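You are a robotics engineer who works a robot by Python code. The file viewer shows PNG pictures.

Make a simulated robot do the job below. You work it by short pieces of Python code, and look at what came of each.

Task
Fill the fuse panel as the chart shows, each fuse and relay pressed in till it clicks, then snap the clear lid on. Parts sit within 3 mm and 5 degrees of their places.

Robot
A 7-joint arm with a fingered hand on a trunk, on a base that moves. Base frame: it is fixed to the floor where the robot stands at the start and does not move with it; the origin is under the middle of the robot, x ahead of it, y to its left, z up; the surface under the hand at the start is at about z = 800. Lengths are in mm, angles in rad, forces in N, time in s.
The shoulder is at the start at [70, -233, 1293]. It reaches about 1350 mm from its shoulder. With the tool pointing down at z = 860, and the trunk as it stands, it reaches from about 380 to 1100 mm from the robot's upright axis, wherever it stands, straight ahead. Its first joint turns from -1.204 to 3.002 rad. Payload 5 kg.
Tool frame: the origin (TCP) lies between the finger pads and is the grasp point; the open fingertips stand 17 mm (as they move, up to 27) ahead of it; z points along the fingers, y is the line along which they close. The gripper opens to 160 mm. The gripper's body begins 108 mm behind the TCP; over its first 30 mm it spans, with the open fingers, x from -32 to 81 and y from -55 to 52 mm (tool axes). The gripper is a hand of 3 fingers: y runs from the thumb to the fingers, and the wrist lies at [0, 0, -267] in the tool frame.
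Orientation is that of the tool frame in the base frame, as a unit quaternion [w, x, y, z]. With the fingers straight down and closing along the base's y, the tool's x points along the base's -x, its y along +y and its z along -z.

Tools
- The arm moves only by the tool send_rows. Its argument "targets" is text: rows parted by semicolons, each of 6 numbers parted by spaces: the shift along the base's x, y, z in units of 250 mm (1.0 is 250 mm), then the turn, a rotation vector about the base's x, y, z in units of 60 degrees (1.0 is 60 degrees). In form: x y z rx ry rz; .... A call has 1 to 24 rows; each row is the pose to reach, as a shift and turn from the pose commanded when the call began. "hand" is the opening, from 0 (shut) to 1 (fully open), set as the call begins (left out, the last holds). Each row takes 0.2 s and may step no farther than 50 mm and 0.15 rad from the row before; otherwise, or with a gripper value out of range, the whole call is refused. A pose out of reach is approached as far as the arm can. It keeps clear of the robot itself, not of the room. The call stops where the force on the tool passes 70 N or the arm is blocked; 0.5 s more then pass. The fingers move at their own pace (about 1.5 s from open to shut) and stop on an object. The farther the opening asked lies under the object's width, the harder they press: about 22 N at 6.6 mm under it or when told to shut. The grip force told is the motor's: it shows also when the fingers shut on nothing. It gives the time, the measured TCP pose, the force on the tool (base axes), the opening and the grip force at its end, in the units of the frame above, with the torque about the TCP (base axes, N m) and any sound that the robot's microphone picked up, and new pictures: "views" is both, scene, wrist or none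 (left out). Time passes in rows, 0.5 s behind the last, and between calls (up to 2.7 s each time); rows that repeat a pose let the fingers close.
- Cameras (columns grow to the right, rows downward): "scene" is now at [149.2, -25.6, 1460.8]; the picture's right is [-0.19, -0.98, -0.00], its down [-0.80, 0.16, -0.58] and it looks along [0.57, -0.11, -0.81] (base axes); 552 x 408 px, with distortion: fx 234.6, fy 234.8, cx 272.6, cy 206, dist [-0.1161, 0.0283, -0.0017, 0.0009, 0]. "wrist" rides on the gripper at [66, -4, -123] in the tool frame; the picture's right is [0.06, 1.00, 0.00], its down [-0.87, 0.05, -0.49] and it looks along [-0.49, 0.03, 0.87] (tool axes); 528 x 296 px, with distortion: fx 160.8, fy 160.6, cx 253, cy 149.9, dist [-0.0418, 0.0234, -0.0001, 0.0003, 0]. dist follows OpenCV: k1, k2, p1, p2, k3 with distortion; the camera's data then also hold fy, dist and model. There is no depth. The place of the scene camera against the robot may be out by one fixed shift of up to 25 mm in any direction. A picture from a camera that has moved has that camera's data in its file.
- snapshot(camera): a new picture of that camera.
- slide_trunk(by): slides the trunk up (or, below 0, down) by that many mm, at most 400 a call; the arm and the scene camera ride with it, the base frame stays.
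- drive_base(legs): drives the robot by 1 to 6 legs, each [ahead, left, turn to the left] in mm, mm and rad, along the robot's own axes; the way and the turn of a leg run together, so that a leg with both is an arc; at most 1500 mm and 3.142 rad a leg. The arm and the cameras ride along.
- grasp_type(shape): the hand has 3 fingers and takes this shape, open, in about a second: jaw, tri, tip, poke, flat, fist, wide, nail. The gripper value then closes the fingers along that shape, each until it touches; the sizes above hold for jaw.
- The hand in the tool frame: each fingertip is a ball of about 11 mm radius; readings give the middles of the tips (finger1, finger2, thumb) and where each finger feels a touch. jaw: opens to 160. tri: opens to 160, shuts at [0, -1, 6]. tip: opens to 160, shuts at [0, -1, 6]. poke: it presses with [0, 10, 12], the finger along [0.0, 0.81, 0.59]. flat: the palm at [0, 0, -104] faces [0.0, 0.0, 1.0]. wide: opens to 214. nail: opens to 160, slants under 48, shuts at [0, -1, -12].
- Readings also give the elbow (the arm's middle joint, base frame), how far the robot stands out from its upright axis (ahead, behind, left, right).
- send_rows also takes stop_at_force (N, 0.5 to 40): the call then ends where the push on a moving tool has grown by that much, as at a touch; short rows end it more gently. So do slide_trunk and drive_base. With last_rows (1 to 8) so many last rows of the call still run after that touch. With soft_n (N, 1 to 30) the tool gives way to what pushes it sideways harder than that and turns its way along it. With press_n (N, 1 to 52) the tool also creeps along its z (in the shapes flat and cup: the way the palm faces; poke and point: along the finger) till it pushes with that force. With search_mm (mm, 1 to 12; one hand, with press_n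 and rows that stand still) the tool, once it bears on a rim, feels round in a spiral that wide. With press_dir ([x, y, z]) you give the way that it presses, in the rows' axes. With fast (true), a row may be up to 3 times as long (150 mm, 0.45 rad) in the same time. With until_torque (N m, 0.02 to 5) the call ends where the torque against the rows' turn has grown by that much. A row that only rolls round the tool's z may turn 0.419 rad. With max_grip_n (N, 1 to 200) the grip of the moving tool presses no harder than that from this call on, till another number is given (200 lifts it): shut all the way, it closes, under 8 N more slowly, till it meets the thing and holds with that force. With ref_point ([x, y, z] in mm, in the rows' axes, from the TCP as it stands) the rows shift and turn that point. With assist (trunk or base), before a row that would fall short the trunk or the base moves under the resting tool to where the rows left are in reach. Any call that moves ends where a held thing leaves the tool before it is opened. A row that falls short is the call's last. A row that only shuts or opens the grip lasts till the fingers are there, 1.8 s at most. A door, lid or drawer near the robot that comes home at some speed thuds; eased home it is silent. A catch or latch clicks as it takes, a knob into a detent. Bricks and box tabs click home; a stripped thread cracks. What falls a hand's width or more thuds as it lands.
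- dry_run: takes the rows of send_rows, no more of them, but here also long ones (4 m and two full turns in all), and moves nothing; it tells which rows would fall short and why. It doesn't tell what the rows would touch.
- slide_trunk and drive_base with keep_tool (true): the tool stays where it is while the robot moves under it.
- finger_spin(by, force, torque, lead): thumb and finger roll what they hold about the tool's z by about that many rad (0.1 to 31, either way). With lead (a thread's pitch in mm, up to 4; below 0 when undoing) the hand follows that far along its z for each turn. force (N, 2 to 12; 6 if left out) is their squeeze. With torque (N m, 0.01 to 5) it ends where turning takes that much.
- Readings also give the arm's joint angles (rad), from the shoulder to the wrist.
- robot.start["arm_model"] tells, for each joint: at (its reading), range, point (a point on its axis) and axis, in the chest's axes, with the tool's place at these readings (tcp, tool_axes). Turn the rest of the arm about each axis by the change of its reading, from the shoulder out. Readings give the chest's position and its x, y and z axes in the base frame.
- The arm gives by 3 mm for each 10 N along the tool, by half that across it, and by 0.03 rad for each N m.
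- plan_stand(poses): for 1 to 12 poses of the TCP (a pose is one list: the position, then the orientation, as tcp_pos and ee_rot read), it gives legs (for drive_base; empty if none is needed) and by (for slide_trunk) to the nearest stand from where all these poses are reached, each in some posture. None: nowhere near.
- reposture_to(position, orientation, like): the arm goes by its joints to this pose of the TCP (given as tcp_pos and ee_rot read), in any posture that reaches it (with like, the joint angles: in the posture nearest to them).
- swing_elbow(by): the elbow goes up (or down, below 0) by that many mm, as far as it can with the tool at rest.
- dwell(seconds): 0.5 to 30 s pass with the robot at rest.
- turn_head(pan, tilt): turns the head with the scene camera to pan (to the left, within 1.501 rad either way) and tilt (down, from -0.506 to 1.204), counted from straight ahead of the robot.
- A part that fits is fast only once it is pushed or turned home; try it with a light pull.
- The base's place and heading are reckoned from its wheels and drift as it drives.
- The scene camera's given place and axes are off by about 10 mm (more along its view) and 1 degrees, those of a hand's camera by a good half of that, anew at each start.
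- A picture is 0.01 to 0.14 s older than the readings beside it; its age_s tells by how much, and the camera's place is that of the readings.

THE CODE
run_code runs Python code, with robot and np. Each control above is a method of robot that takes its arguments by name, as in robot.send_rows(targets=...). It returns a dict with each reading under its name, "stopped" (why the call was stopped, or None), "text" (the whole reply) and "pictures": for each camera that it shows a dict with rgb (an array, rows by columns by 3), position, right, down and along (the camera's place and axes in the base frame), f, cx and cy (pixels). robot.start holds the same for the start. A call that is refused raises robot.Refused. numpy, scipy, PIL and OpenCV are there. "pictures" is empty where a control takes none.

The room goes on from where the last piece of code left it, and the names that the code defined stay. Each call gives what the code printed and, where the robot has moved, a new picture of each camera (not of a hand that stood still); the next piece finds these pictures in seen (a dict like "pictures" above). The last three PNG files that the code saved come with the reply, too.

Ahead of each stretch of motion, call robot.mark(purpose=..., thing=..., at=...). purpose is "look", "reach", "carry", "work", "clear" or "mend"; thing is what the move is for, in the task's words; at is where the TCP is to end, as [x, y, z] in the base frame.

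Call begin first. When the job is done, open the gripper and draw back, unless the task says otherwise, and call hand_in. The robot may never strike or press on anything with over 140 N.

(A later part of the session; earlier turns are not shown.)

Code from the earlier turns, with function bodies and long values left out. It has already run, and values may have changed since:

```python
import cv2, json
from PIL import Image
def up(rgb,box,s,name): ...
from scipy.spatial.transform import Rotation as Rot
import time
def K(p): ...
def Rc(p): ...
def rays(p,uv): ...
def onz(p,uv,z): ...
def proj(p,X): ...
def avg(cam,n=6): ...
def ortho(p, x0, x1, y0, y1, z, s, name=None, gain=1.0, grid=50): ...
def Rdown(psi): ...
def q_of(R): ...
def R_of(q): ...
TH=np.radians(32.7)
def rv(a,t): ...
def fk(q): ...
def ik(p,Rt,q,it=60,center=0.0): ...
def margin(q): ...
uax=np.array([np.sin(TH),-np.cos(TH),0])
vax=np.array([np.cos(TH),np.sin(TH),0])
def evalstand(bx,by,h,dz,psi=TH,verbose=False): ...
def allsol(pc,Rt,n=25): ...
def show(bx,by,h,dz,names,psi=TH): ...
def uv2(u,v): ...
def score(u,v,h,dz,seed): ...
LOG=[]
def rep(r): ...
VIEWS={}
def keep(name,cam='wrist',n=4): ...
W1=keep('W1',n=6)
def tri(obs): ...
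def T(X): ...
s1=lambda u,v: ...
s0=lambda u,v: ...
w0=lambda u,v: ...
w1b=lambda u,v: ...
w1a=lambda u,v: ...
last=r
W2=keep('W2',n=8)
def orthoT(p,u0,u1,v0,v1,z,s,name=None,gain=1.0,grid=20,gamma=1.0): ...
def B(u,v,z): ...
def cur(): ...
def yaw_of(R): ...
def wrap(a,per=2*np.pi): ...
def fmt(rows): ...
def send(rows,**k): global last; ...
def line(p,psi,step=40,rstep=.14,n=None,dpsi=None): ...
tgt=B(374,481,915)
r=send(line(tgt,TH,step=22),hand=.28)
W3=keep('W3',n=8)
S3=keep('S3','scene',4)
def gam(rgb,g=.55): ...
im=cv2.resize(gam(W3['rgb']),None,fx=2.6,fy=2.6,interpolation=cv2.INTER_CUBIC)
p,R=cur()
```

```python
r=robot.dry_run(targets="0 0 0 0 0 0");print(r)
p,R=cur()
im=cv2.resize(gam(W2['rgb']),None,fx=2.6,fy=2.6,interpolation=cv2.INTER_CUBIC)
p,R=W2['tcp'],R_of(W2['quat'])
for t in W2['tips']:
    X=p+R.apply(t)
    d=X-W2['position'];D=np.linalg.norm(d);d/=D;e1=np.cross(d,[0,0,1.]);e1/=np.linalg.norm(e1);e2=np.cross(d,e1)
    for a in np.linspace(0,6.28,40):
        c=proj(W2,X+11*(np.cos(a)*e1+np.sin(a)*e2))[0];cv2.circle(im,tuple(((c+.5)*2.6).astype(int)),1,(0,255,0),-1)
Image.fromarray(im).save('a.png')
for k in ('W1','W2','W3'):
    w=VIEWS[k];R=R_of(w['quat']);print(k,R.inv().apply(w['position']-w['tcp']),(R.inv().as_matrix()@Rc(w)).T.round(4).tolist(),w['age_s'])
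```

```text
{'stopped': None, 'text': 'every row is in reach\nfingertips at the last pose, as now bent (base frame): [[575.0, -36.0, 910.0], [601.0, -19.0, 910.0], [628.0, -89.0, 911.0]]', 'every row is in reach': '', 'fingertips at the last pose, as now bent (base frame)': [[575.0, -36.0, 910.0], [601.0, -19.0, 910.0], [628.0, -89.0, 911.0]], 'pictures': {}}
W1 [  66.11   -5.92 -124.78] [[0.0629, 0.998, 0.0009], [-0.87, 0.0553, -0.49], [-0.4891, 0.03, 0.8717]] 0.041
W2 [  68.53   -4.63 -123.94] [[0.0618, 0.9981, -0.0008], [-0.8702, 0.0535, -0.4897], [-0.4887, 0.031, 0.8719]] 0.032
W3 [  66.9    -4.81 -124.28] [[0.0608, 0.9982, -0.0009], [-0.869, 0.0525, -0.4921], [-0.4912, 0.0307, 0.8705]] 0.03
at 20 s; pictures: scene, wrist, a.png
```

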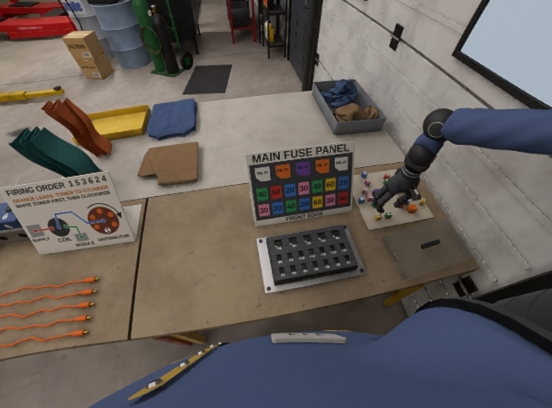

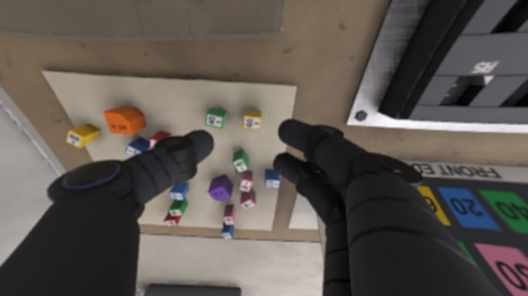

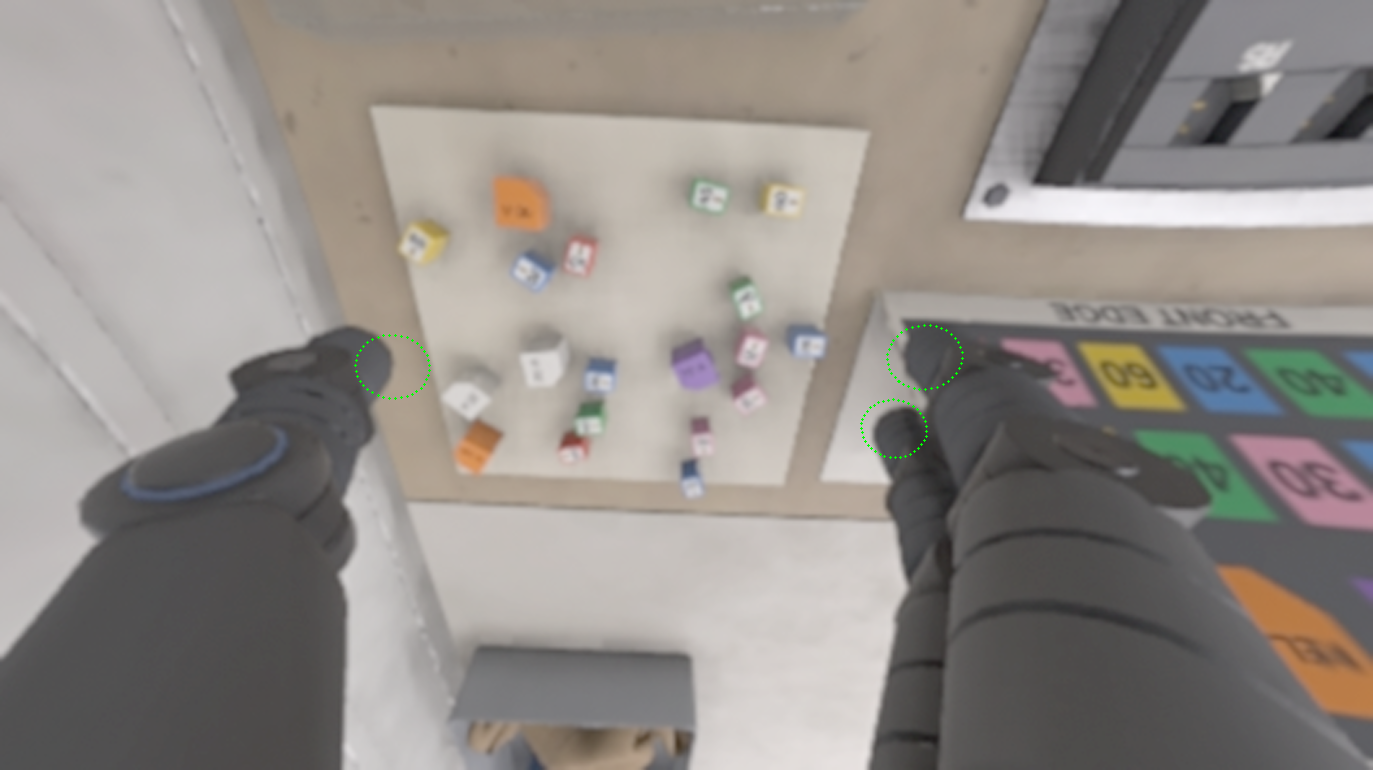

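```python
lib=r'''
import numpy as np, cv2
from scipy.optimize import least_squares
from scipy.spatial.transform import Rotation as Rot
DIM=dict(fuse=[16.,22.,28.],relay=[28.,28.,34.,11.],lab=[1.6,1.8])
def foot(kind,dim=None):
    d=dim or DIM
    if kind=='fuse':
        w,l=d['fuse'][0]/2,d['fuse'][1]/2
        return np.array([[-w,-l],[w,-l],[w,l],[-w,l]]),d['fuse'][2]
    w,l,c=d['relay'][0]/2,d['relay'][1]/2,d['relay'][3]
    return np.array([[-w+c,-l],[w,-l],[w,l],[-w,l],[-w,-l+c]]),d['relay'][2]
def rect(x0,x1,y0,y1,z=0): return np.array([[x0,y0,z],[x1,y0,z],[x1,y1,z],[x0,y1,z]],float)
def part_faces(kind,dim=None):
    # part frame: origin at the top's middle, z up; as seated x = right, y = back
    d=dim or DIM
    F,H=foot(kind,d);n=len(F);faces=[np.c_[F,np.zeros(n)]]
    for i in range(n):
        a,b=F[i],F[(i+1)%n];faces.append(np.array([[*a,-H],[*b,-H],[*b,0],[*a,0]]))
    if kind=='fuse':
        w,l=d['fuse'][0]/2-d['lab'][0],d['fuse'][1]/2-d['lab'][1]
        dec=[rect(-w,w,-l,l)]
        for s in (1,-1):
            for r in (rect(-4.6,4.6,-.6,6.4),rect(-1,1,-6.8,-3)):
                dec.append(r*[s,s,1])
    else: dec=[rect(-8,8,2,8)]
    return faces,dec
class ROI:
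    def __init__(s,p,box,ss=3):
        H,W=p['rgb'].shape[:2]
        x0,y0,x1,y1=[int(round(v)) for v in box];x0=max(x0,0);y0=max(y0,0);x1=min(x1,W);y1=min(y1,H)
        s.box=(x0,y0,x1,y1);s.ss=ss;s.w=x1-x0;s.h=y1-y0;s.f=p['f']
        xs=x0-.5+(np.arange(s.w*ss)+.5)/ss;ys=y0-.5+(np.arange(s.h*ss)+.5)/ss
        X,Y=np.meshgrid(xs,ys)
        Km=np.array([[p['f'],0,p['cx']],[0,p['fy'],p['cy']],[0,0,1.]])
        n=cv2.undistortPointsIter(np.c_[X.ravel(),Y.ravel()].reshape(-1,1,2),Km,np.array(p['dist']),None,None,(3,20,1e-9)).reshape(X.shape+(2,))
        s.nx=n[...,0].astype(np.float32);s.ny=n[...,1].astype(np.float32)
        s.img=p.get('f32',p['rgb'].astype(np.float32))[y0:y1,x0:x1].astype(np.float64)
    def cover(s,Pc,cull=True):
        # Pc: polygon in camera axes, counter-clockwise seen from outside
        q=Pc[:,:2]/Pc[:,2:3];n=len(q)
        A=sum(q[i,0]*q[(i+1)%n,1]-q[i,1]*q[(i+1)%n,0] for i in range(n))
        if A>=0:
            if cull: return None
            q=q[::-1]
        out=None;k=s.f*s.ss
        for i in range(n):
            a,b=q[i],q[(i+1)%n];e=b-a;L=np.hypot(*e)+1e-12
            d=np.clip(np.float32(e[1]/L*k)*(s.nx-np.float32(a[0]))-np.float32(e[0]/L*k)*(s.ny-np.float32(a[1]))+np.float32(.5),0,1)
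            out=d if out is None else out*d
        return out
    def down(s,m,sig):
        m=cv2.GaussianBlur(m,(0,0),sig*s.ss,borderType=cv2.BORDER_REPLICATE)
        o=s.ss//2
        return m[o::s.ss,o::s.ss].astype(np.float64)
def part_layers(roi,kind,Rcp,tcp_,dim=None):
    faces,dec=part_faces(kind,dim)
    L=[roi.cover(f@Rcp.T+tcp_) for f in faces]
    sil=np.clip(sum(l for l in L if l is not None),0,1)
    D=[roi.cover(f@Rcp.T+tcp_,False) for f in dec]
    return L,D,sil
def linfit(Bs,img,w,lam=1e-3):
    m=w>0;A=np.stack([b[m] for b in Bs],1)*w[m][:,None];Y=img[m]*w[m][:,None]
    C=np.linalg.solve(A.T@A+lam*np.eye(A.shape[1]),A.T@Y)
    return C,Y-A@C
CW=np.array([[.577,.577,.577],[.707,0,-.707],[.408,-.816,.408]])
'''
open('vis.py','w').write(lib);exec(lib)
MOUNT=np.zeros(6)   # shift (camera axes), turn (camera axes)
def camtrue(p,M=None):
    M=MOUNT if M is None else M
    R=Rc(p);return np.array(p['position'],float)+R@M[:3],R@Rot.from_rotvec(M[3:]).as_matrix()
def corr(p,M=None,pose=None):
    o,R=pose if pose is not None else camtrue(p,M)
    q=dict(p);q['position']=o;q['right'],q['down'],q['along']=R.T;return q
def Rz(a): return np.array([[np.cos(a),-np.sin(a),0],[np.sin(a),np.cos(a),0],[0,0,1.]])
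RT=np.array([uax,vax,[0,0,1.]]).T    # table axes -> base
# name: kind, u, v, yaw (deg, about z, from the seated way)
PARTS=dict(y1=['fuse',373,481,88],g1=['fuse',421,482,80],g2=['fuse',386,547,28],p1=['fuse',377,585,-10],b1=['fuse',335,577,90],p2=['fuse',372,628,-50],
 p3=['fuse',404,675,10],b2=['fuse',408,723,12],V=['relay',417,605,205],b3=['fuse',492,616,90],g3=['fuse',500,660,98],r2=['fuse',516,691,115],
 W1=['relay',536,609,-85],W2=['relay',598,639,50],O2=['relay',603,697,150],r1=['fuse',504,524,-13],b4=['fuse',538,536,55],O1=['relay',543,492,-2],y2=['fuse',613,520,-35])
ZM=817.
def ppose(P,zm=None,dim=None):
    H=foot(P[0],dim)[1];return RT@Rz(np.radians(P[3])),B(P[1],P[2],(ZM if zm is None else zm)+H)
def pverts(P):
    R,t=ppose(P);F,H=foot(P[0]);return np.r_[np.c_[F,np.zeros(len(F))],np.c_[F,np.full(len(F),-H)]]@R.T+t
def darkmask(roi,thr=52):
    I=roi.img;m=((I.max(2)<thr)&((I.max(2)-I.min(2))<14)).astype(np.uint8)
    return cv2.dilate(m,np.ones((5,5),np.uint8))>0
def setup(pc,name,parts,band=4):
    uv=proj(pc,pverts(parts[name]));roi=ROI(pc,(*(uv.min(0)-8),*(uv.max(0)+9)))
    o=np.array(pc['position']);R=Rc(pc);d0=np.linalg.norm((ppose(parts[name])[1]-o)[:2])
    back=[];front=np.zeros_like(roi.nx);bsil=np.zeros_like(roi.nx)
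    for k,P in parts.items():
        if k==name: continue
        w=proj(pc,pverts(P))
        if (w.min(0)>roi.box[2:]).any() or (w.max(0)<roi.box[:2]).any(): continue
        Rp,tp=ppose(P);L,D,sil=part_layers(roi,P[0],R.T@Rp,R.T@(tp-o))
        front=np.maximum(front,sil)
    Rp,tp=ppose(parts[name]);L,D,sil=part_layers(roi,parts[name][0],R.T@Rp,R.T@(tp-o))
    w=cv2.dilate((roi.down(sil,.3)>.5).astype(np.uint8),cv2.getStructuringElement(cv2.MORPH_ELLIPSE,(2*band+1,)*2)).astype(float)
    w[roi.down(front,1.2)>.03]=0;w[darkmask(roi)]=0
    roi.wt=w;Y,X=np.mgrid[-1:1:roi.h*1j,-1:1:roi.w*1j];roi.poly=[np.ones_like(X),X,Y,X*X,X*Y,Y*Y]
    roi.sh=[]
    F,H=foot(parts[name][0]);c=roi.cover((np.c_[F,np.full(len(F),-H)]@Rp.T+tp-o)@R,False)
    roi.sh=[roi.down(c,3),roi.down(c,6)]
    return roi
def resid(roi,kind,Rcp,tcp_,sig,dim=None,full=False,lum=.6):
    L,D,sil=part_layers(roi,kind,Rcp,tcp_,dim)
    s=roi.down(sil,sig);Ld=[roi.down(l,sig) for l in L if l is not None]
    Bs=Ld+[roi.down(d,sig) for d in D]+[(1-s)*b for b in roi.poly+roi.sh]+[(s-Ld[0])*b for b in roi.poly[1:3]]
    C,r=linfit(Bs,roi.img,roi.wt)
    if full: return np.stack(Bs,-1)@C
    return ((r@CW.T)*[lum,1,1]).ravel()
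SIG=1.0
def fitpart(pc,name,parts,its=2):
    parts=dict(parts);o=np.array(pc['position']);R=Rc(pc)
    for it in range(its):
        roi=setup(pc,name,parts);P=parts[name]
        if roi.wt.sum()<60: return None
        def f(x):
            Rp,tp=ppose([P[0],P[1]+x[0],P[2]+x[1],P[3]+x[2]*5]);return resid(roi,P[0],R.T@Rp,R.T@(tp-o),SIG)
        def jac(x):
            f0=f(x);return np.stack([(f(x+.1*e)-f0)/.1 for e in np.eye(3)],1)
        s=least_squares(f,np.zeros(3),jac,loss='soft_l1',f_scale=5,max_nfev=12,xtol=1e-3,ftol=1e-4);x=s.x
        parts[name]=[P[0],P[1]+x[0],P[2]+x[1],P[3]+x[2]*5]
    Rp,tp=ppose(parts[name]);model=resid(roi,P[0],R.T@Rp,R.T@(tp-o),SIG,full=True)
    return dict(P=parts[name],rms=float(np.sqrt(np.mean(s.fun**2))),roi=roi,model=model,px=proj(pc,tp)[0],n=int(roi.wt.sum()))
def tile(fits,name,s=5,cols=5,size=46):
    ims=[]
    for k,F in fits.items():
        if F is None: continue
        a=F['roi'].img;b=F['model']*(F['roi'].wt[...,None]>0)
        z=size*s/max(a.shape[:2])
        t=np.zeros((size*s,2*size*s,3),np.uint8)
        for i,m in enumerate((a,b)):
            m=cv2.resize(np.clip(m*1.3,0,255).astype(np.uint8),None,fx=z,fy=z,interpolation=cv2.INTER_CUBIC)[:size*s,:size*s];t[:m.shape[0],i*size*s:i*size*s+m.shape[1]]=m
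        cv2.putText(t,k,(2,12),0,.5,(0,255,255),1);ims.append(t)
    while len(ims)%cols: ims.append(np.zeros_like(ims[0]))
    Image.fromarray(np.vstack([np.hstack(ims[i:i+cols]) for i in range(0,len(ims),cols)])).save(name)
t0=time.time();fits={}
for k in PARTS:
    F=fitpart(W2,k,PARTS);fits[k]=F
    if F: print(k,np.array(F['P'][1:]),round(F['rms'],1),F['n']);PARTS[k]=F['P']
print(time.time()-t0);tile(fits,'a.png',4,4)
```

```text
y1 [372.88 480.74  87.36] 2.8 438
g1 [420.78 481.39  79.37] 2.6 404
g2 [386.3  547.13  29.89] 2.7 351
p1 [376.94 585.14 -11.36] 4.2 347
b1 [334.79 578.35  91.15] 3.8 425
p2 [371.75 627.92 -47.95] 2.3 347
p3 [404.46 673.13  13.63] 2.0 305
b2 [408.92 721.6   17.72] 3.2 248
V [418.34 603.96 208.32] 3.4 562
b3 [491.82 617.14  85.57] 3.5 353
g3 [500.87 658.75  99.46] 2.9 262
r2 [516.31 690.07 105.68] 1.8 279
W1 [533.28 605.9  -79.7 ] 3.6 597
W2 [596.66 633.99  45.45] 3.4 582
O2 [602.9  694.4  148.07] 4.4 507
r1 [504.63 524.   -13.82] 3.3 383
b4 [538.92 536.11  56.6 ] 2.9 420
O1 [540.82 491.34  -3.11] 2.7 753
y2 [613.82 520.45 -34.91] 4.0 523
7.871029376983643
at 20 s; pictures: a.png
```

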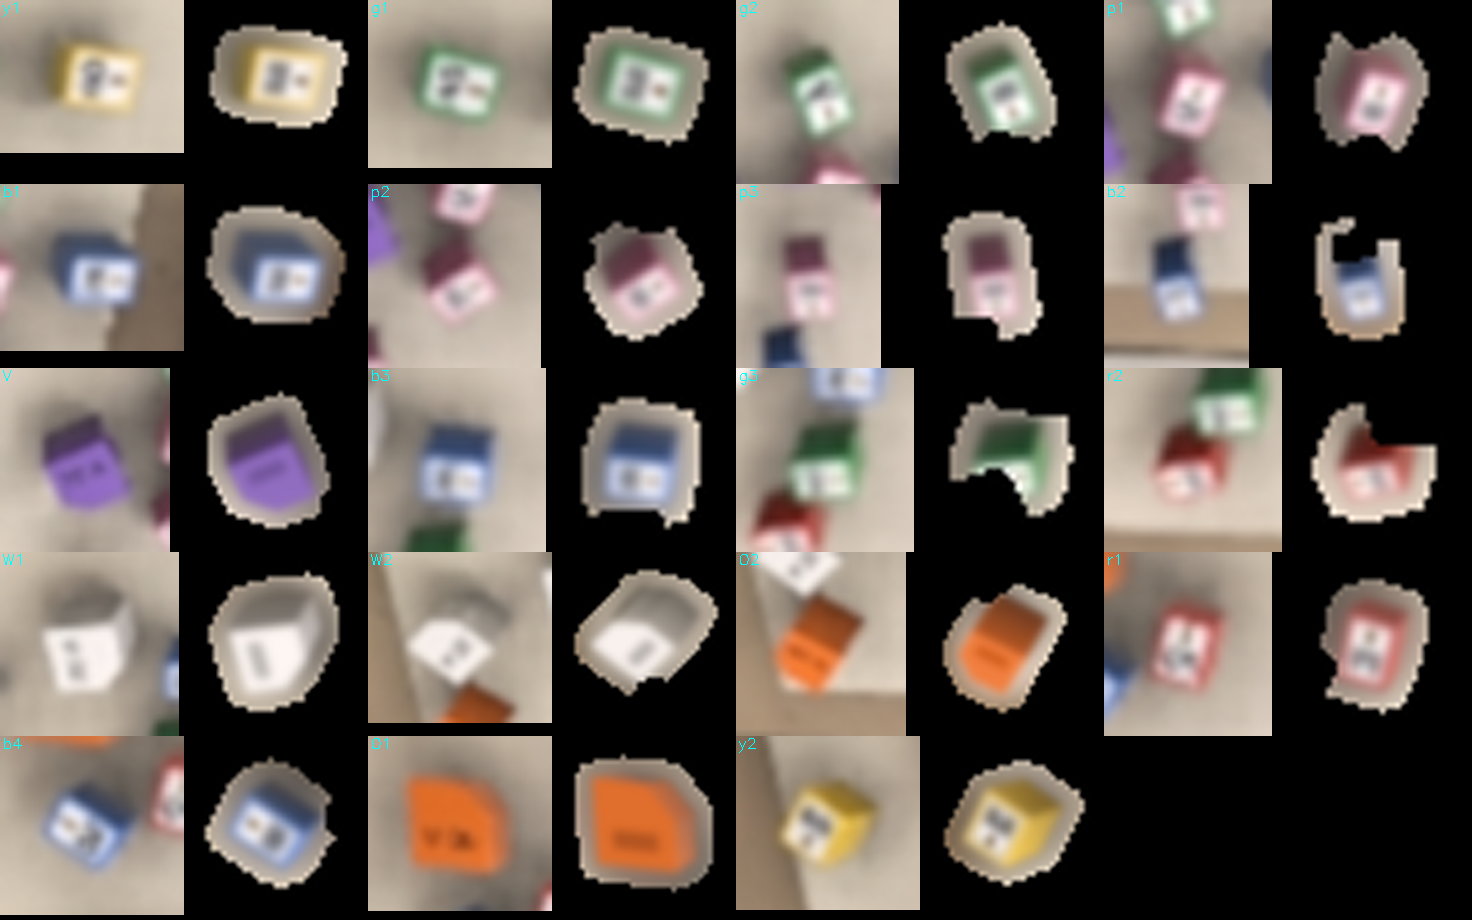

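```python
from scipy.ndimage import map_coordinates
def fitall(pc,parts,names=None):
    parts=dict(parts);out={}
    for k in (names or parts):
        c=proj(pc,ppose(parts[k])[1])[0]
        if not(8<c[0]<520 and 8<c[1]<288): continue
        F=fitpart(pc,k,parts);out[k]=F
        if F: parts[k]=F['P']
    return out
OBS={}
OBS['W2']={k:F['px'] for k,F in fits.items()}
f3=fitall(W3,PARTS,['y1','g1','g2','p1','b1','p2','p3','V','b3','g3','O1','y2']);tile(f3,'a.png',4,4)
f1=fitall(W1,PARTS,['y1','g1','g2','p1','b1','p2','p3','b2','O1','y2','r1']);tile(f1,'b.png',4,4)
for ff in (f3,f1):
    for k,F in ff.items(): print(k,np.array(F['P'][1:])-PARTS[k][1:],round(F['rms'],1),F['n'])
    print()
OBS['W3']={k:F['px'] for k,F in f3.items()};OBS['W1']={k:F['px'] for k,F in f1.items()}
def arc(p,c,a0,a1,r0=6,r1=18,n=14):
    G=p['f32'].mean(2);out=[]
    for a in np.radians(np.linspace(a0,a1,n)):
        rr=np.arange(r0,r1,.05);g=map_coordinates(G,[c[1]+rr*np.sin(a),c[0]+rr*np.cos(a)],order=3)
        d=np.gradient(g);i=np.argmax(d);out.append([c[0]+rr[i]*np.cos(a),c[1]+rr[i]*np.sin(a)])
    return np.array(out)
ARCS=[('W3',2,arc(W3,(201,142),-95,30)),('W3',0,arc(W3,(290.5,131),115,280)),('W3',1,arc(W3,(285,164),125,260)),
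      ('W2',2,arc(W2,(137,138),-95,30)),('W2',1,arc(W2,(347,167),160,270))]
ims=[]
for vn,i,pts_ in ARCS:
    c=pts_.mean(0).astype(int);im=cv2.resize(gam(VIEWS[vn]['rgb'])[c[1]-20:c[1]+20,c[0]-20:c[0]+20],None,fx=7,fy=7,interpolation=cv2.INTER_CUBIC)
    for q in pts_: cv2.circle(im,tuple(((q-c+20.5)*7).astype(int)),2,(0,255,0),-1)
    ims.append(im)
Image.fromarray(np.hstack(ims)).save('c.png')
```

```text
y1 [2.23 1.89 0.83] 3.2 631
g1 [2.83 1.69 0.16] 2.9 679
g2 [ 2.31  2.7  -2.19] 3.2 508
p1 [2.03 3.37 0.23] 2.4 313
b1 [ 1.53  3.56 -1.35] 3.7 476
p2 [ 1.74  3.72 -1.26] 1.7 449
p3 [ 2.48  3.19 -2.82] 2.1 327
V [1.96 2.59 0.77] 4.6 785
b3 [3.28 3.19 1.05] 4.7 436
g3 [3.69 4.62 1.94] 1.5 191
O1 [ 3.02  0.94 -0.67] 4.6 1498
y2 [ 3.53  1.34 -0.93] 4.6 965

y1 [3.31 0.6  4.15] 2.5 360
g1 [2.07 0.33 1.83] 2.2 402
g2 [ 2.47  0.36 -0.37] 2.2 347
p1 [ 2.46 -0.57 -2.4 ] 2.3 242
b1 [ 3.14 -0.49  1.99] 2.6 306
p2 [ 1.86 -0.94  2.44] 2.6 272
p3 [ 2.49 -1.24 -0.62] 2.7 267
b2 [ 1.99 -1.41  0.85] 4.6 273
O1 [-0.86 -0.08  1.03] 4.2 809
y2 [-1.34 -0.21 -0.67] 4.5 564
r1 [ 0.59 -0.41  0.51] 2.7 317
at 20 s; pictures: a.png, b.png, c.png
```

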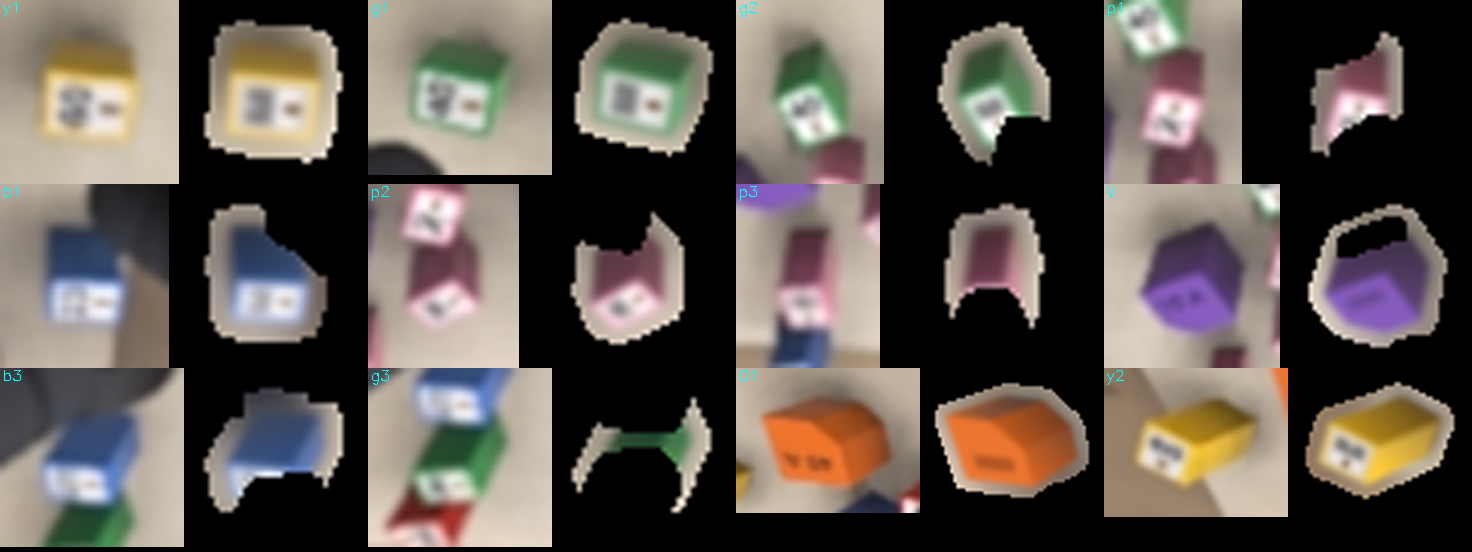

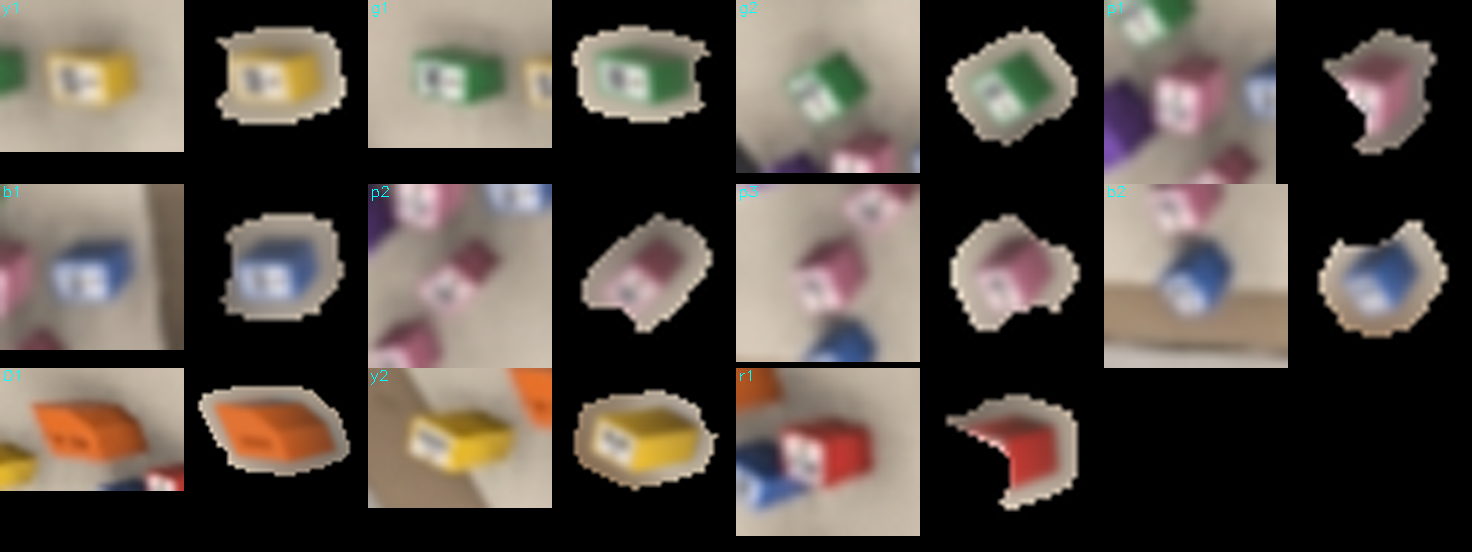

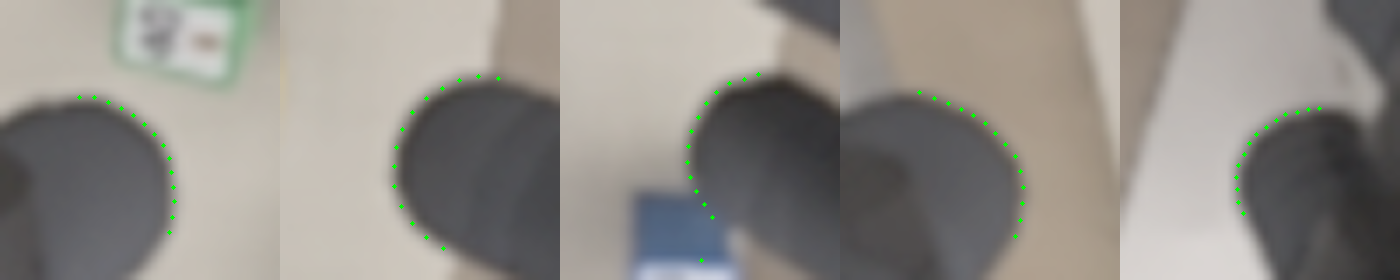

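```python
NOMP=np.array([66.,-4.3,-123.3])
w=robot.start['pictures']['wrist'];R=R_of(robot.start['ee_rot'])
NOMP=R.inv().apply(w['position']-np.array(robot.start['tcp_pos']));NOMR=R.inv().as_matrix()@Rc(w);print(NOMP,NOMR.T.round(4).tolist())
def pj(p,o,R,X):
    c=(np.atleast_2d(X)-o)@R
    x=c[:,0]/c[:,2];y=c[:,1]/c[:,2];k1,k2,p1,p2,k3=p['dist']
    r2=x*x+y*y;f=1+k1*r2+k2*r2*r2+k3*r2**3
    return np.c_[p['f']*(x*f+2*p1*x*y+p2*(r2+2*x*x))+p['cx'],p['fy']*(y*f+p1*(r2+2*y*y)+2*p2*x*y)+p['cy']]
def camrays(p,uv):
    n=cv2.undistortPointsIter(np.array(uv,float).reshape(-1,1,2),K(p),np.array(p['dist']),None,None,(3,50,1e-9)).reshape(-1,2)
    d=np.c_[n,np.ones(len(n))];return d/np.linalg.norm(d,axis=1)[:,None]
def BA(usetips=True):
    vs=list(OBS);ks=list(PARTS)
    x0=np.r_[MOUNT,845,851,10,np.zeros(6*len(vs)),np.ravel([PARTS[k][1:3] for k in ks])]
    def f(x):
        M=x[:6];out=[M[:2]/6,[M[2]/12],M[3:]/.01,[(x[8]-10)/1.5]]
        D=x[9:9+6*len(vs)].reshape(-1,6);UV=x[9+6*len(vs):].reshape(-1,2)
        for i,v in enumerate(vs):
            o,R=camtrue(VIEWS[v],M);o=o+D[i,:3];R=Rot.from_rotvec(D[i,3:]).as_matrix()@R
            out+=[D[i,:3]/.8,D[i,3:]/.002]
            X=np.array([B(*UV[ks.index(k)],x[6] if PARTS[k][0]=='fuse' else x[7]) for k in OBS[v]])
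            out.append(((pj(VIEWS[v],o,R,X)-np.array(list(OBS[v].values())))/.25).ravel())
        if usetips:
            o=NOMP+NOMR@M[:3];R=NOMR@Rot.from_rotvec(M[3:]).as_matrix()
            for vn,i,e in ARCS:
                if (vn,i)==('W3',1): e=e[3:]
                d=camrays(VIEWS[vn],e)@R.T;c=VIEWS[vn]['tips'][i]-o
                out.append((np.linalg.norm(np.cross(d,c),axis=1)-x[8])/2.5)
        return np.concatenate(out)
    s=least_squares(f,x0,loss='soft_l1',x_scale='jac');x=s.x
    sd=np.sqrt(np.diag(np.linalg.inv(s.jac.T@s.jac)))
    print('mount',x[:3],x[3:6]*1000,'sd',sd[:3],sd[3:6]*1000,'ztop',x[6:8],sd[6:8],'r',x[8],'cost',s.cost,len(s.fun))
    print('cam in tool',NOMP+NOMR@x[:3]);print(x[9:9+6*len(vs)].reshape(-1,6)*[1,1,1,1000,1000,1000])
    return x,s
x,s=BA(False);x,s=BA(True);print(s.fun[-67:]*2.5)
```

```text
[  66.3    -4.85 -123.59] [[0.0619, 0.9981, -0.0031], [-0.8691, 0.0524, -0.4918], [-0.4907, 0.0332, 0.8707]]
mount [ 0.04 -0.32 -0.46] [-0.13 -6.71 -3.85] sd [ 6.    6.   11.97] [3.66 3.93 4.62] ztop [851.32 855.87] [11.   11.01] r 10.0 cost 4.079855283006833 109
cam in tool [  66.81   -4.84 -123.83]
[[-0.21  0.    0.44  0.75 -0.04  0.04]
 [ 0.14  0.14 -0.56 -0.16  0.18  0.32]
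 [ 0.07 -0.15  0.07 -0.81 -0.32 -0.35]]
mount [ 4.56 -2.4  13.57] [ 0.54 -5.73 -7.09] sd [0.74 0.83 1.86] [3.63 3.8  4.11] ztop [837.94 842.54] [2.3 2.4] r 10.571525973995547 cost 6.488040915679248 176
cam in tool [  62.01    0.03 -110.61]
[[-0.05  0.2   0.54  1.07 -0.29  0.1 ]
 [ 0.14  0.07 -0.55 -0.02  0.18  0.17]
 [-0.1  -0.28  0.01 -0.92  0.05 -0.68]]
[ 0.78  0.84  0.61  0.45  0.23  0.01 -0.   -0.09 -0.24 -0.56 -0.76 -0.72 -0.61 -0.43 -0.23 -0.04  0.18  0.35  0.46  0.31  0.46  0.41  0.41  0.26  0.04 -0.05
 -0.2  -0.6   0.46  0.51  0.33  0.18  0.   -0.26 -0.32 -0.45 -0.51 -1.02 -0.9   1.23  0.86  0.68  0.55  0.52  0.47  0.27  0.33  0.42  0.32  0.18  0.03  0.21
  0.4   0.15  0.23  0.08  0.07  0.01 -0.23 -0.27 -0.29 -0.56 -0.58 -0.52 -0.75 -0.76 -0.85]
at 20 s; pictures: none, as the robot has not moved
```

```python
MOUNT=x[:6].copy();ZM=x[6]-28
ks=list(PARTS);UV=x[9+6*len(OBS):].reshape(-1,2)
for k,q in zip(ks,UV): PARTS[k]=[PARTS[k][0],*q,PARTS[k][3]]
def posed(v,x=x):
    i=list(OBS).index(v);D=x[9+6*i:15+6*i];o,R=camtrue(VIEWS[v]);return corr(VIEWS[v],pose=(o+D[:3],Rot.from_rotvec(D[3:]).as_matrix()@R))
C1,C2,C3=posed('W1'),posed('W2'),posed('W3')
def fitdims(kind,items,x0,top):
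    rois=[(pc,k,setup(pc,k,PARTS)) for pc,k in items];nd=len(x0)
    def f(x):
        dim=dict(DIM)
        if kind=='fuse': dim['fuse']=x[:3];dim['lab']=x[3:5]
        else: dim['relay']=x[:4]
        out=[]
        for i,(pc,k,roi) in enumerate(rois):
            P=PARTS[k];d=x[nd+3*i:nd+3*i+3];o=pc['position'];R=Rc(pc)
            Rp=RT@Rz(np.radians(P[3]+5*d[2]));tp=B(P[1]+d[0],P[2]+d[1],top)
            out.append(resid(roi,kind,R.T@Rp,R.T@(tp-o),x[nd-1],dim))
        return np.concatenate(out)
    def jac(x):
        f0=f(x);return np.stack([(f(x+.05*e)-f0)/.05 for e in np.eye(len(x))],1)
    s=least_squares(f,np.r_[x0,np.zeros(3*len(rois))],jac,loss='soft_l1',f_scale=4,max_nfev=10)
    print(kind,s.x[:nd],np.sqrt(np.mean(s.fun**2)));return s.x[:nd]
t0=time.time()
df=fitdims('fuse',[(C3,'y1'),(C3,'g1'),(C3,'g2'),(C3,'p2'),(C3,'y2'),(C2,'r1'),(C2,'b4')],[16,22,28,1.6,1.8,1.],x[6])
dr=fitdims('relay',[(C3,'O1'),(C3,'V'),(C2,'O1'),(C2,'V'),(C2,'W1'),(C1,'O1')],[28,28,33,11,1.],x[7])
print(time.time()-t0)
for nm,o in {'mat near left':[(C1,w1b(985,128)),(C2,(868/2.6-.5,131/2.6-.5)),(C3,(772/2.6-.5,224/2.6-.5))],
 'mat near right':[(C1,w1b(30,50)),(C2,(371/2.6-.5,105/2.6-.5)),(C3,(108/2.6-.5,183/2.6-.5))],
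 'screw':[(C1,w1a(108,543)),(C2,(996/2.6-.5,194/2.6-.5)),(C3,(939/2.6-.5,299/2.6-.5))],
 'R5 mark':[(C1,w1a(333,405)),(C2,(1269/2.6-.5,82/2.6-.5)),(C3,(1269/2.6-.5,205/2.6-.5))],
 'R5 label':[(C1,w1a(300,369)),(C2,(1264/2.6-.5,55/2.6-.5)),(C3,(1261/2.6-.5,175/2.6-.5))],
 'R5 pin near':[(C1,w1a(292,423)),(C2,(1199/2.6-.5,105/2.6-.5)),(C3,(1181/2.6-.5,223/2.6-.5))],
 'R5 pin far':[(C1,w1a(289,456)),(C2,(1183/2.6-.5,131/2.6-.5)),(C3,(1163/2.6-.5,248/2.6-.5))],
 'block corner':[(C1,w1a(180,540)),(C2,(1100/2.6-.5,182/2.6-.5)),(C3,(1061/2.6-.5,306/2.6-.5))],
 }.items():
    X,e=tri(o);print(nm,'uvz',T(X),e)
up(gam(W3['rgb'],.7),(335,0,528,140),7,'a.png')
```

```text
fuse [15.44 20.95 26.85  0.44  0.44  1.22] 3.232337765830167
relay [27.13 27.52 30.53  8.52  1.27] 3.788545929916724
27.712560892105103
mat near left uvz [317.5  441.35 805.74] [0.5, 0.2, 0.5]
mat near right uvz [634.25 446.77 808.3 ] [0.2, 0.4, 0.2]
screw uvz [221.24 472.27 809.43] [0.8, 0.2, 0.6]
R5 mark uvz [146.99 419.11 851.92] [0.1, 0.3, 0.3]
R5 label uvz [158.52 409.77 852.57] [0.3, 0.1, 0.2]
R5 pin near uvz [158.69 425.8  840.77] [0.1, 0.2, 0.2]
R5 pin far uvz [158.41 436.06 840.83] [0.4, 0.9, 0.5]
block corner uvz [192.6  462.43 847.75] [1.6, 0.1, 1.4]
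at 20 s; pictures: a.png
```

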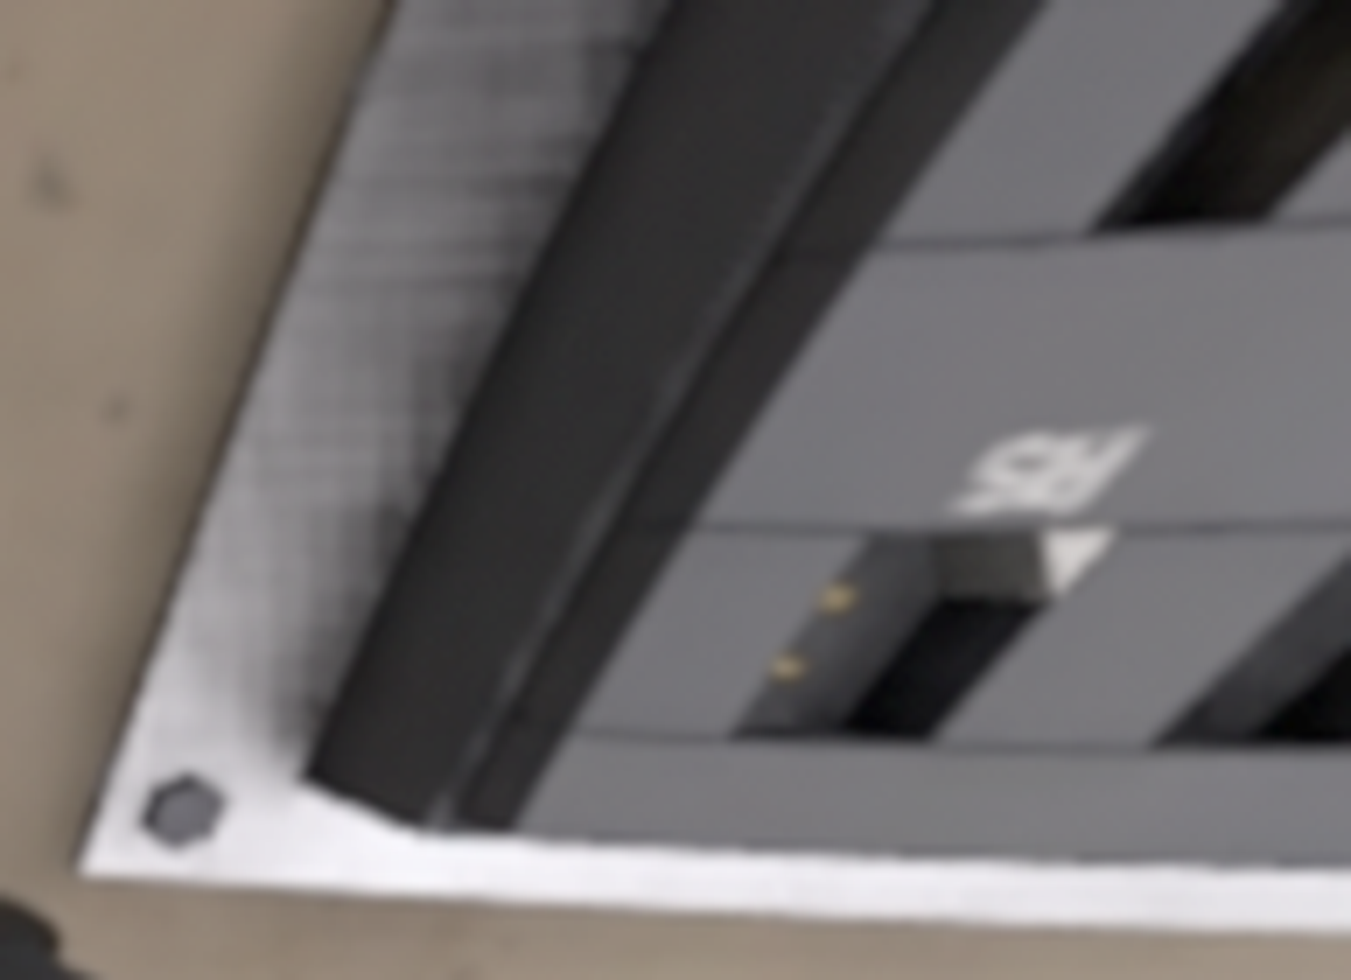

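```python
def camtool(M=None):
    M=MOUNT if M is None else M
    return NOMP+NOMR@M[:3],NOMR@Rot.from_rotvec(M[3:]).as_matrix()
o,R=camtool()
def onx(uv,x):
    d=camrays(W3,[uv])[0]@R.T;return o+d*(x-o[0])/d[0]
g=lambda u,v:(u/2.6-.5,v/2.6-.5)
for nm,uv,xs in [('thumb DIP',g(452,373),(8,11,14)),('thumb PIP',g(238,456),(10,14,18)),('f1 DIP',g(845,338),(23,26,29)),('f1 PIP',g(1020,437),(25,29,33)),('f2 DIP',g(808,437),(-7,-4)),
    ('open thumb DIP',g(290,362),(8,11,14)),('open thumb PIP',g(205,462),(10,14,18)),('open f1 DIP',g(1000,357),(23,26,29)),('open f1 PIP',g(1110,465),(25,29,33))]:
    print(nm,[onx(uv,x).round(0).tolist() for x in xs])
# side view of the hand: project onto the planes of thumb and finger 1
def planeview(p,x,s=5):
    ys=np.arange(-130,130,1/s);zs=np.arange(-90,30,1/s);Z,Y=np.meshgrid(zs,ys,indexing='ij')
    uv=pj(p,o,R,np.c_[np.full(Y.size,x),Y.ravel(),Z.ravel()]).reshape(Y.shape+(2,)).astype(np.float32)
    return cv2.remap(gam(p['rgb'],.5),uv[...,0],uv[...,1],cv2.INTER_CUBIC)
a=planeview(W3,0);b=planeview(W3,15);a[:,650:]=b[:,650:]
for z in range(-80,30,20): cv2.putText(a,str(z),(640,(z+90)*5),0,.5,(0,255,255),1)
for y in range(-120,130,20): cv2.putText(a,str(y),((y+130)*5-10,595),0,.5,(0,255,255),1)
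Image.fromarray(a).save('a.png')
orthoT(C1,-130,220,290,480,852,3.8,'b.png',1.6);
```

```text
thumb DIP [[8.0, -53.0, -12.0], [11.0, -50.0, -17.0], [14.0, -47.0, -23.0]]
thumb PIP [[10.0, -74.0, -52.0], [14.0, -68.0, -56.0], [18.0, -62.0, -61.0]]
f1 DIP [[23.0, 52.0, -6.0], [26.0, 48.0, -14.0], [29.0, 44.0, -22.0]]
f1 PIP [[25.0, 64.0, -53.0], [29.0, 57.0, -60.0], [33.0, 50.0, -66.0]]
f2 DIP [[-7.0, 48.0, -10.0], [-4.0, 46.0, -15.0]]
open thumb DIP [[8.0, -97.0, -11.0], [11.0, -91.0, -16.0], [14.0, -86.0, -22.0]]
open thumb PIP [[10.0, -78.0, -54.0], [14.0, -72.0, -58.0], [18.0, -66.0, -62.0]]
open f1 DIP [[23.0, 91.0, -13.0], [26.0, 84.0, -20.0], [29.0, 77.0, -28.0]]
open f1 PIP [[25.0, 73.0, -60.0], [29.0, 65.0, -65.0], [33.0, 57.0, -71.0]]
at 20 s; pictures: a.png, b.png
```

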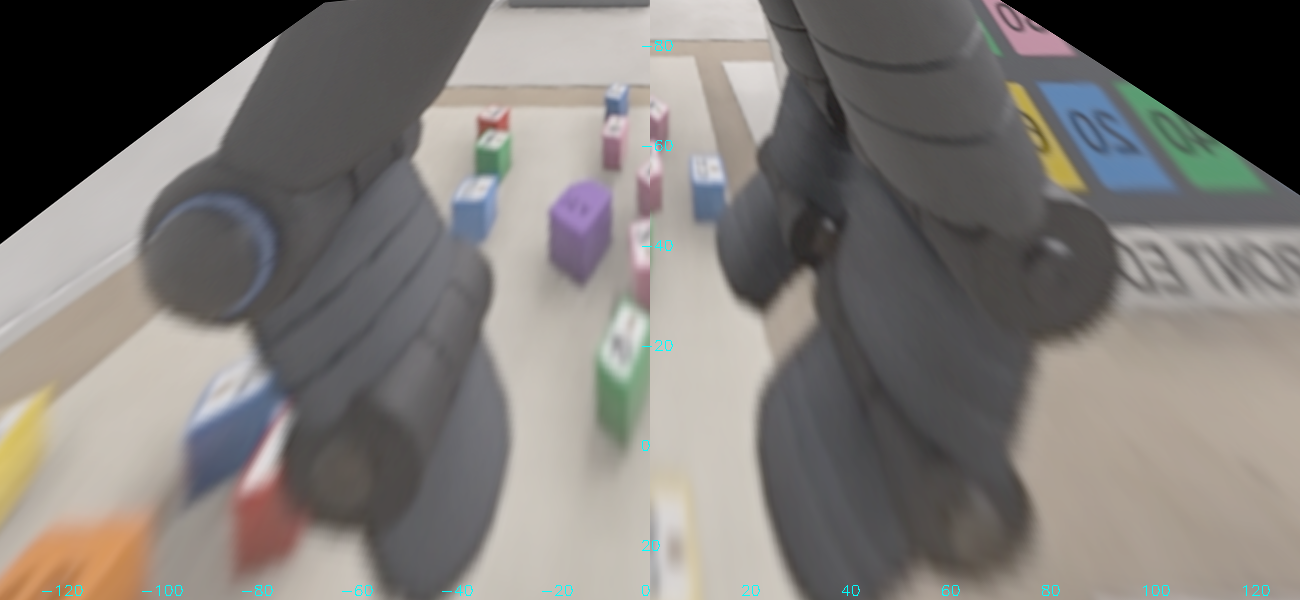

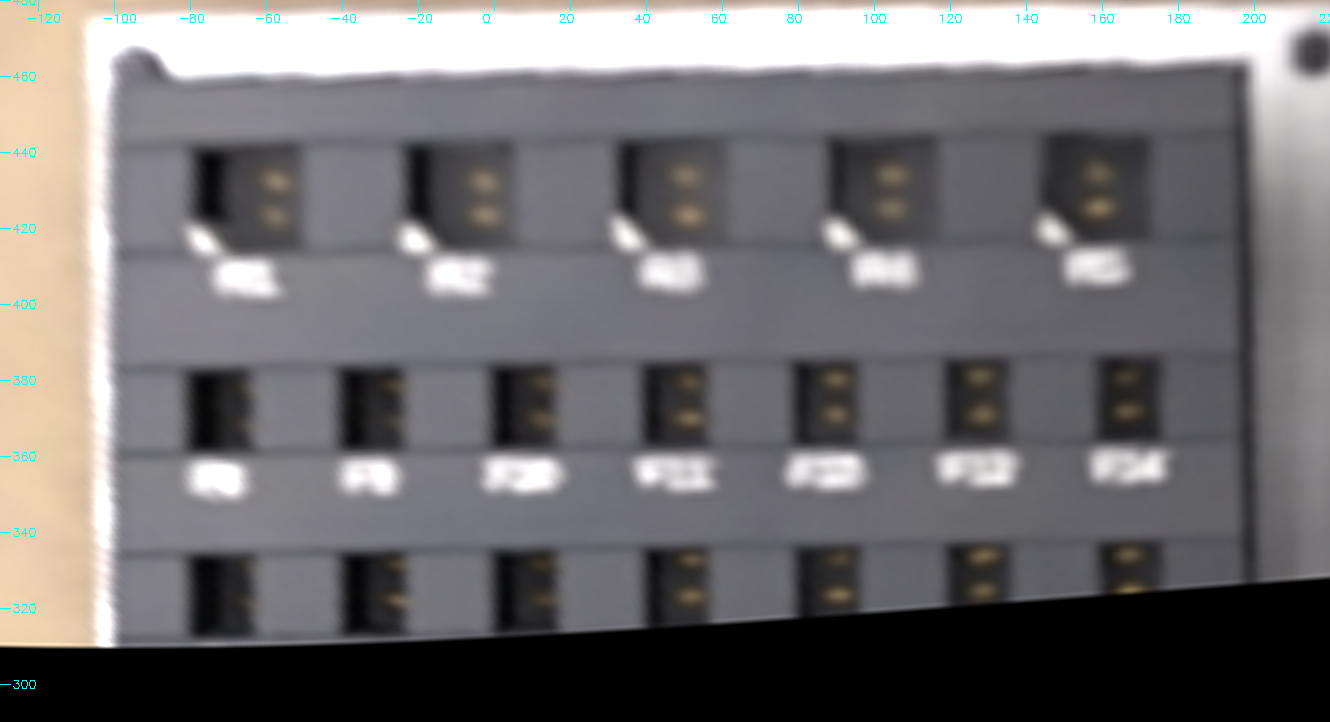

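```python
def lin(pc,g):
    q=dict(pc);q['f32']=(200*(pc['f32']/200)**g).astype(np.float32);return q
def fitjoint(kind,items,x0,g=1.0):
    rois=[(pc,k,setup(pc,k,PARTS)) for pc,k in items];nd=len(x0);names=sorted({k for _,k in items})
    for pc,k,roi in rois: roi.img=200*(roi.img/200)**g
    def f(x,only=None):
        dim=dict(DIM)
        if kind=='fuse': dim['fuse']=x[:3];dim['lab']=[x[3],x[3]]
        else: dim['relay']=x[:4]
        out=[]
        for (pc,k,roi) in rois:
            i=names.index(k)
            if only is not None and i!=only: out.append(None);continue
            P=PARTS[k];d=x[nd+3*i:nd+3*i+3];o=pc['position'];R=Rc(pc)
            Rp=RT@Rz(np.radians(P[3]+5*d[2]));tp=B(P[1]+d[0],P[2]+d[1],x[nd-2])
            out.append(resid(roi,kind,R.T@Rp,R.T@(tp-o),x[nd-1],dim))
        return out
    def jac(x):
        f0=f(x);J=[]
        for j,e in enumerate(np.eye(len(x))):
            f1=f(x+.05*e,None if j<nd else (j-nd)//3);J.append(np.concatenate([np.zeros_like(a) if b is None else (b-a)/.05 for a,b in zip(f0,f1)]))
        return np.array(J).T
    s=least_squares(lambda x:np.concatenate(f(x)),np.r_[x0,np.zeros(3*len(names))],jac,loss='soft_l1',f_scale=4,max_nfev=8)
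    print(kind,g,s.x[:nd],np.sqrt(np.mean(s.fun**2)));return s.x[:nd]
it=[(C,k) for C in (C1,C2,C3) for k in ('y1','g1','g2','y2')]
for g_ in (1.0,2.2):
    fitjoint('fuse',it,[15.4,21,27,1.0,838,1.2],g_)
    fitjoint('relay',[(C3,'O1'),(C3,'V'),(C2,'O1'),(C2,'V'),(C1,'O1')],[27,27,31,8.5,842.5,1.2],g_)
up(gam(W3['rgb'],.8),(55,95,160,160),12,'a.png')
up(gam(W2['rgb'],.8),(0,0,528,296),2.6,'b.png')
```

```text
fuse 1.0 [ 15.38  20.95  26.54   0.43 837.73   1.21] 3.256924410280347
relay 1.0 [ 27.01  27.52  30.86   8.66 842.12   1.31] 3.8578845092109924
fuse 2.2 [ 15.37  20.89  26.57   1.16 838.     1.17] 3.968601547119748
relay 2.2 [ 27.33  27.73  27.01   8.7  842.38   1.31] 4.654050371906189
at 20 s; pictures: a.png, b.png
```

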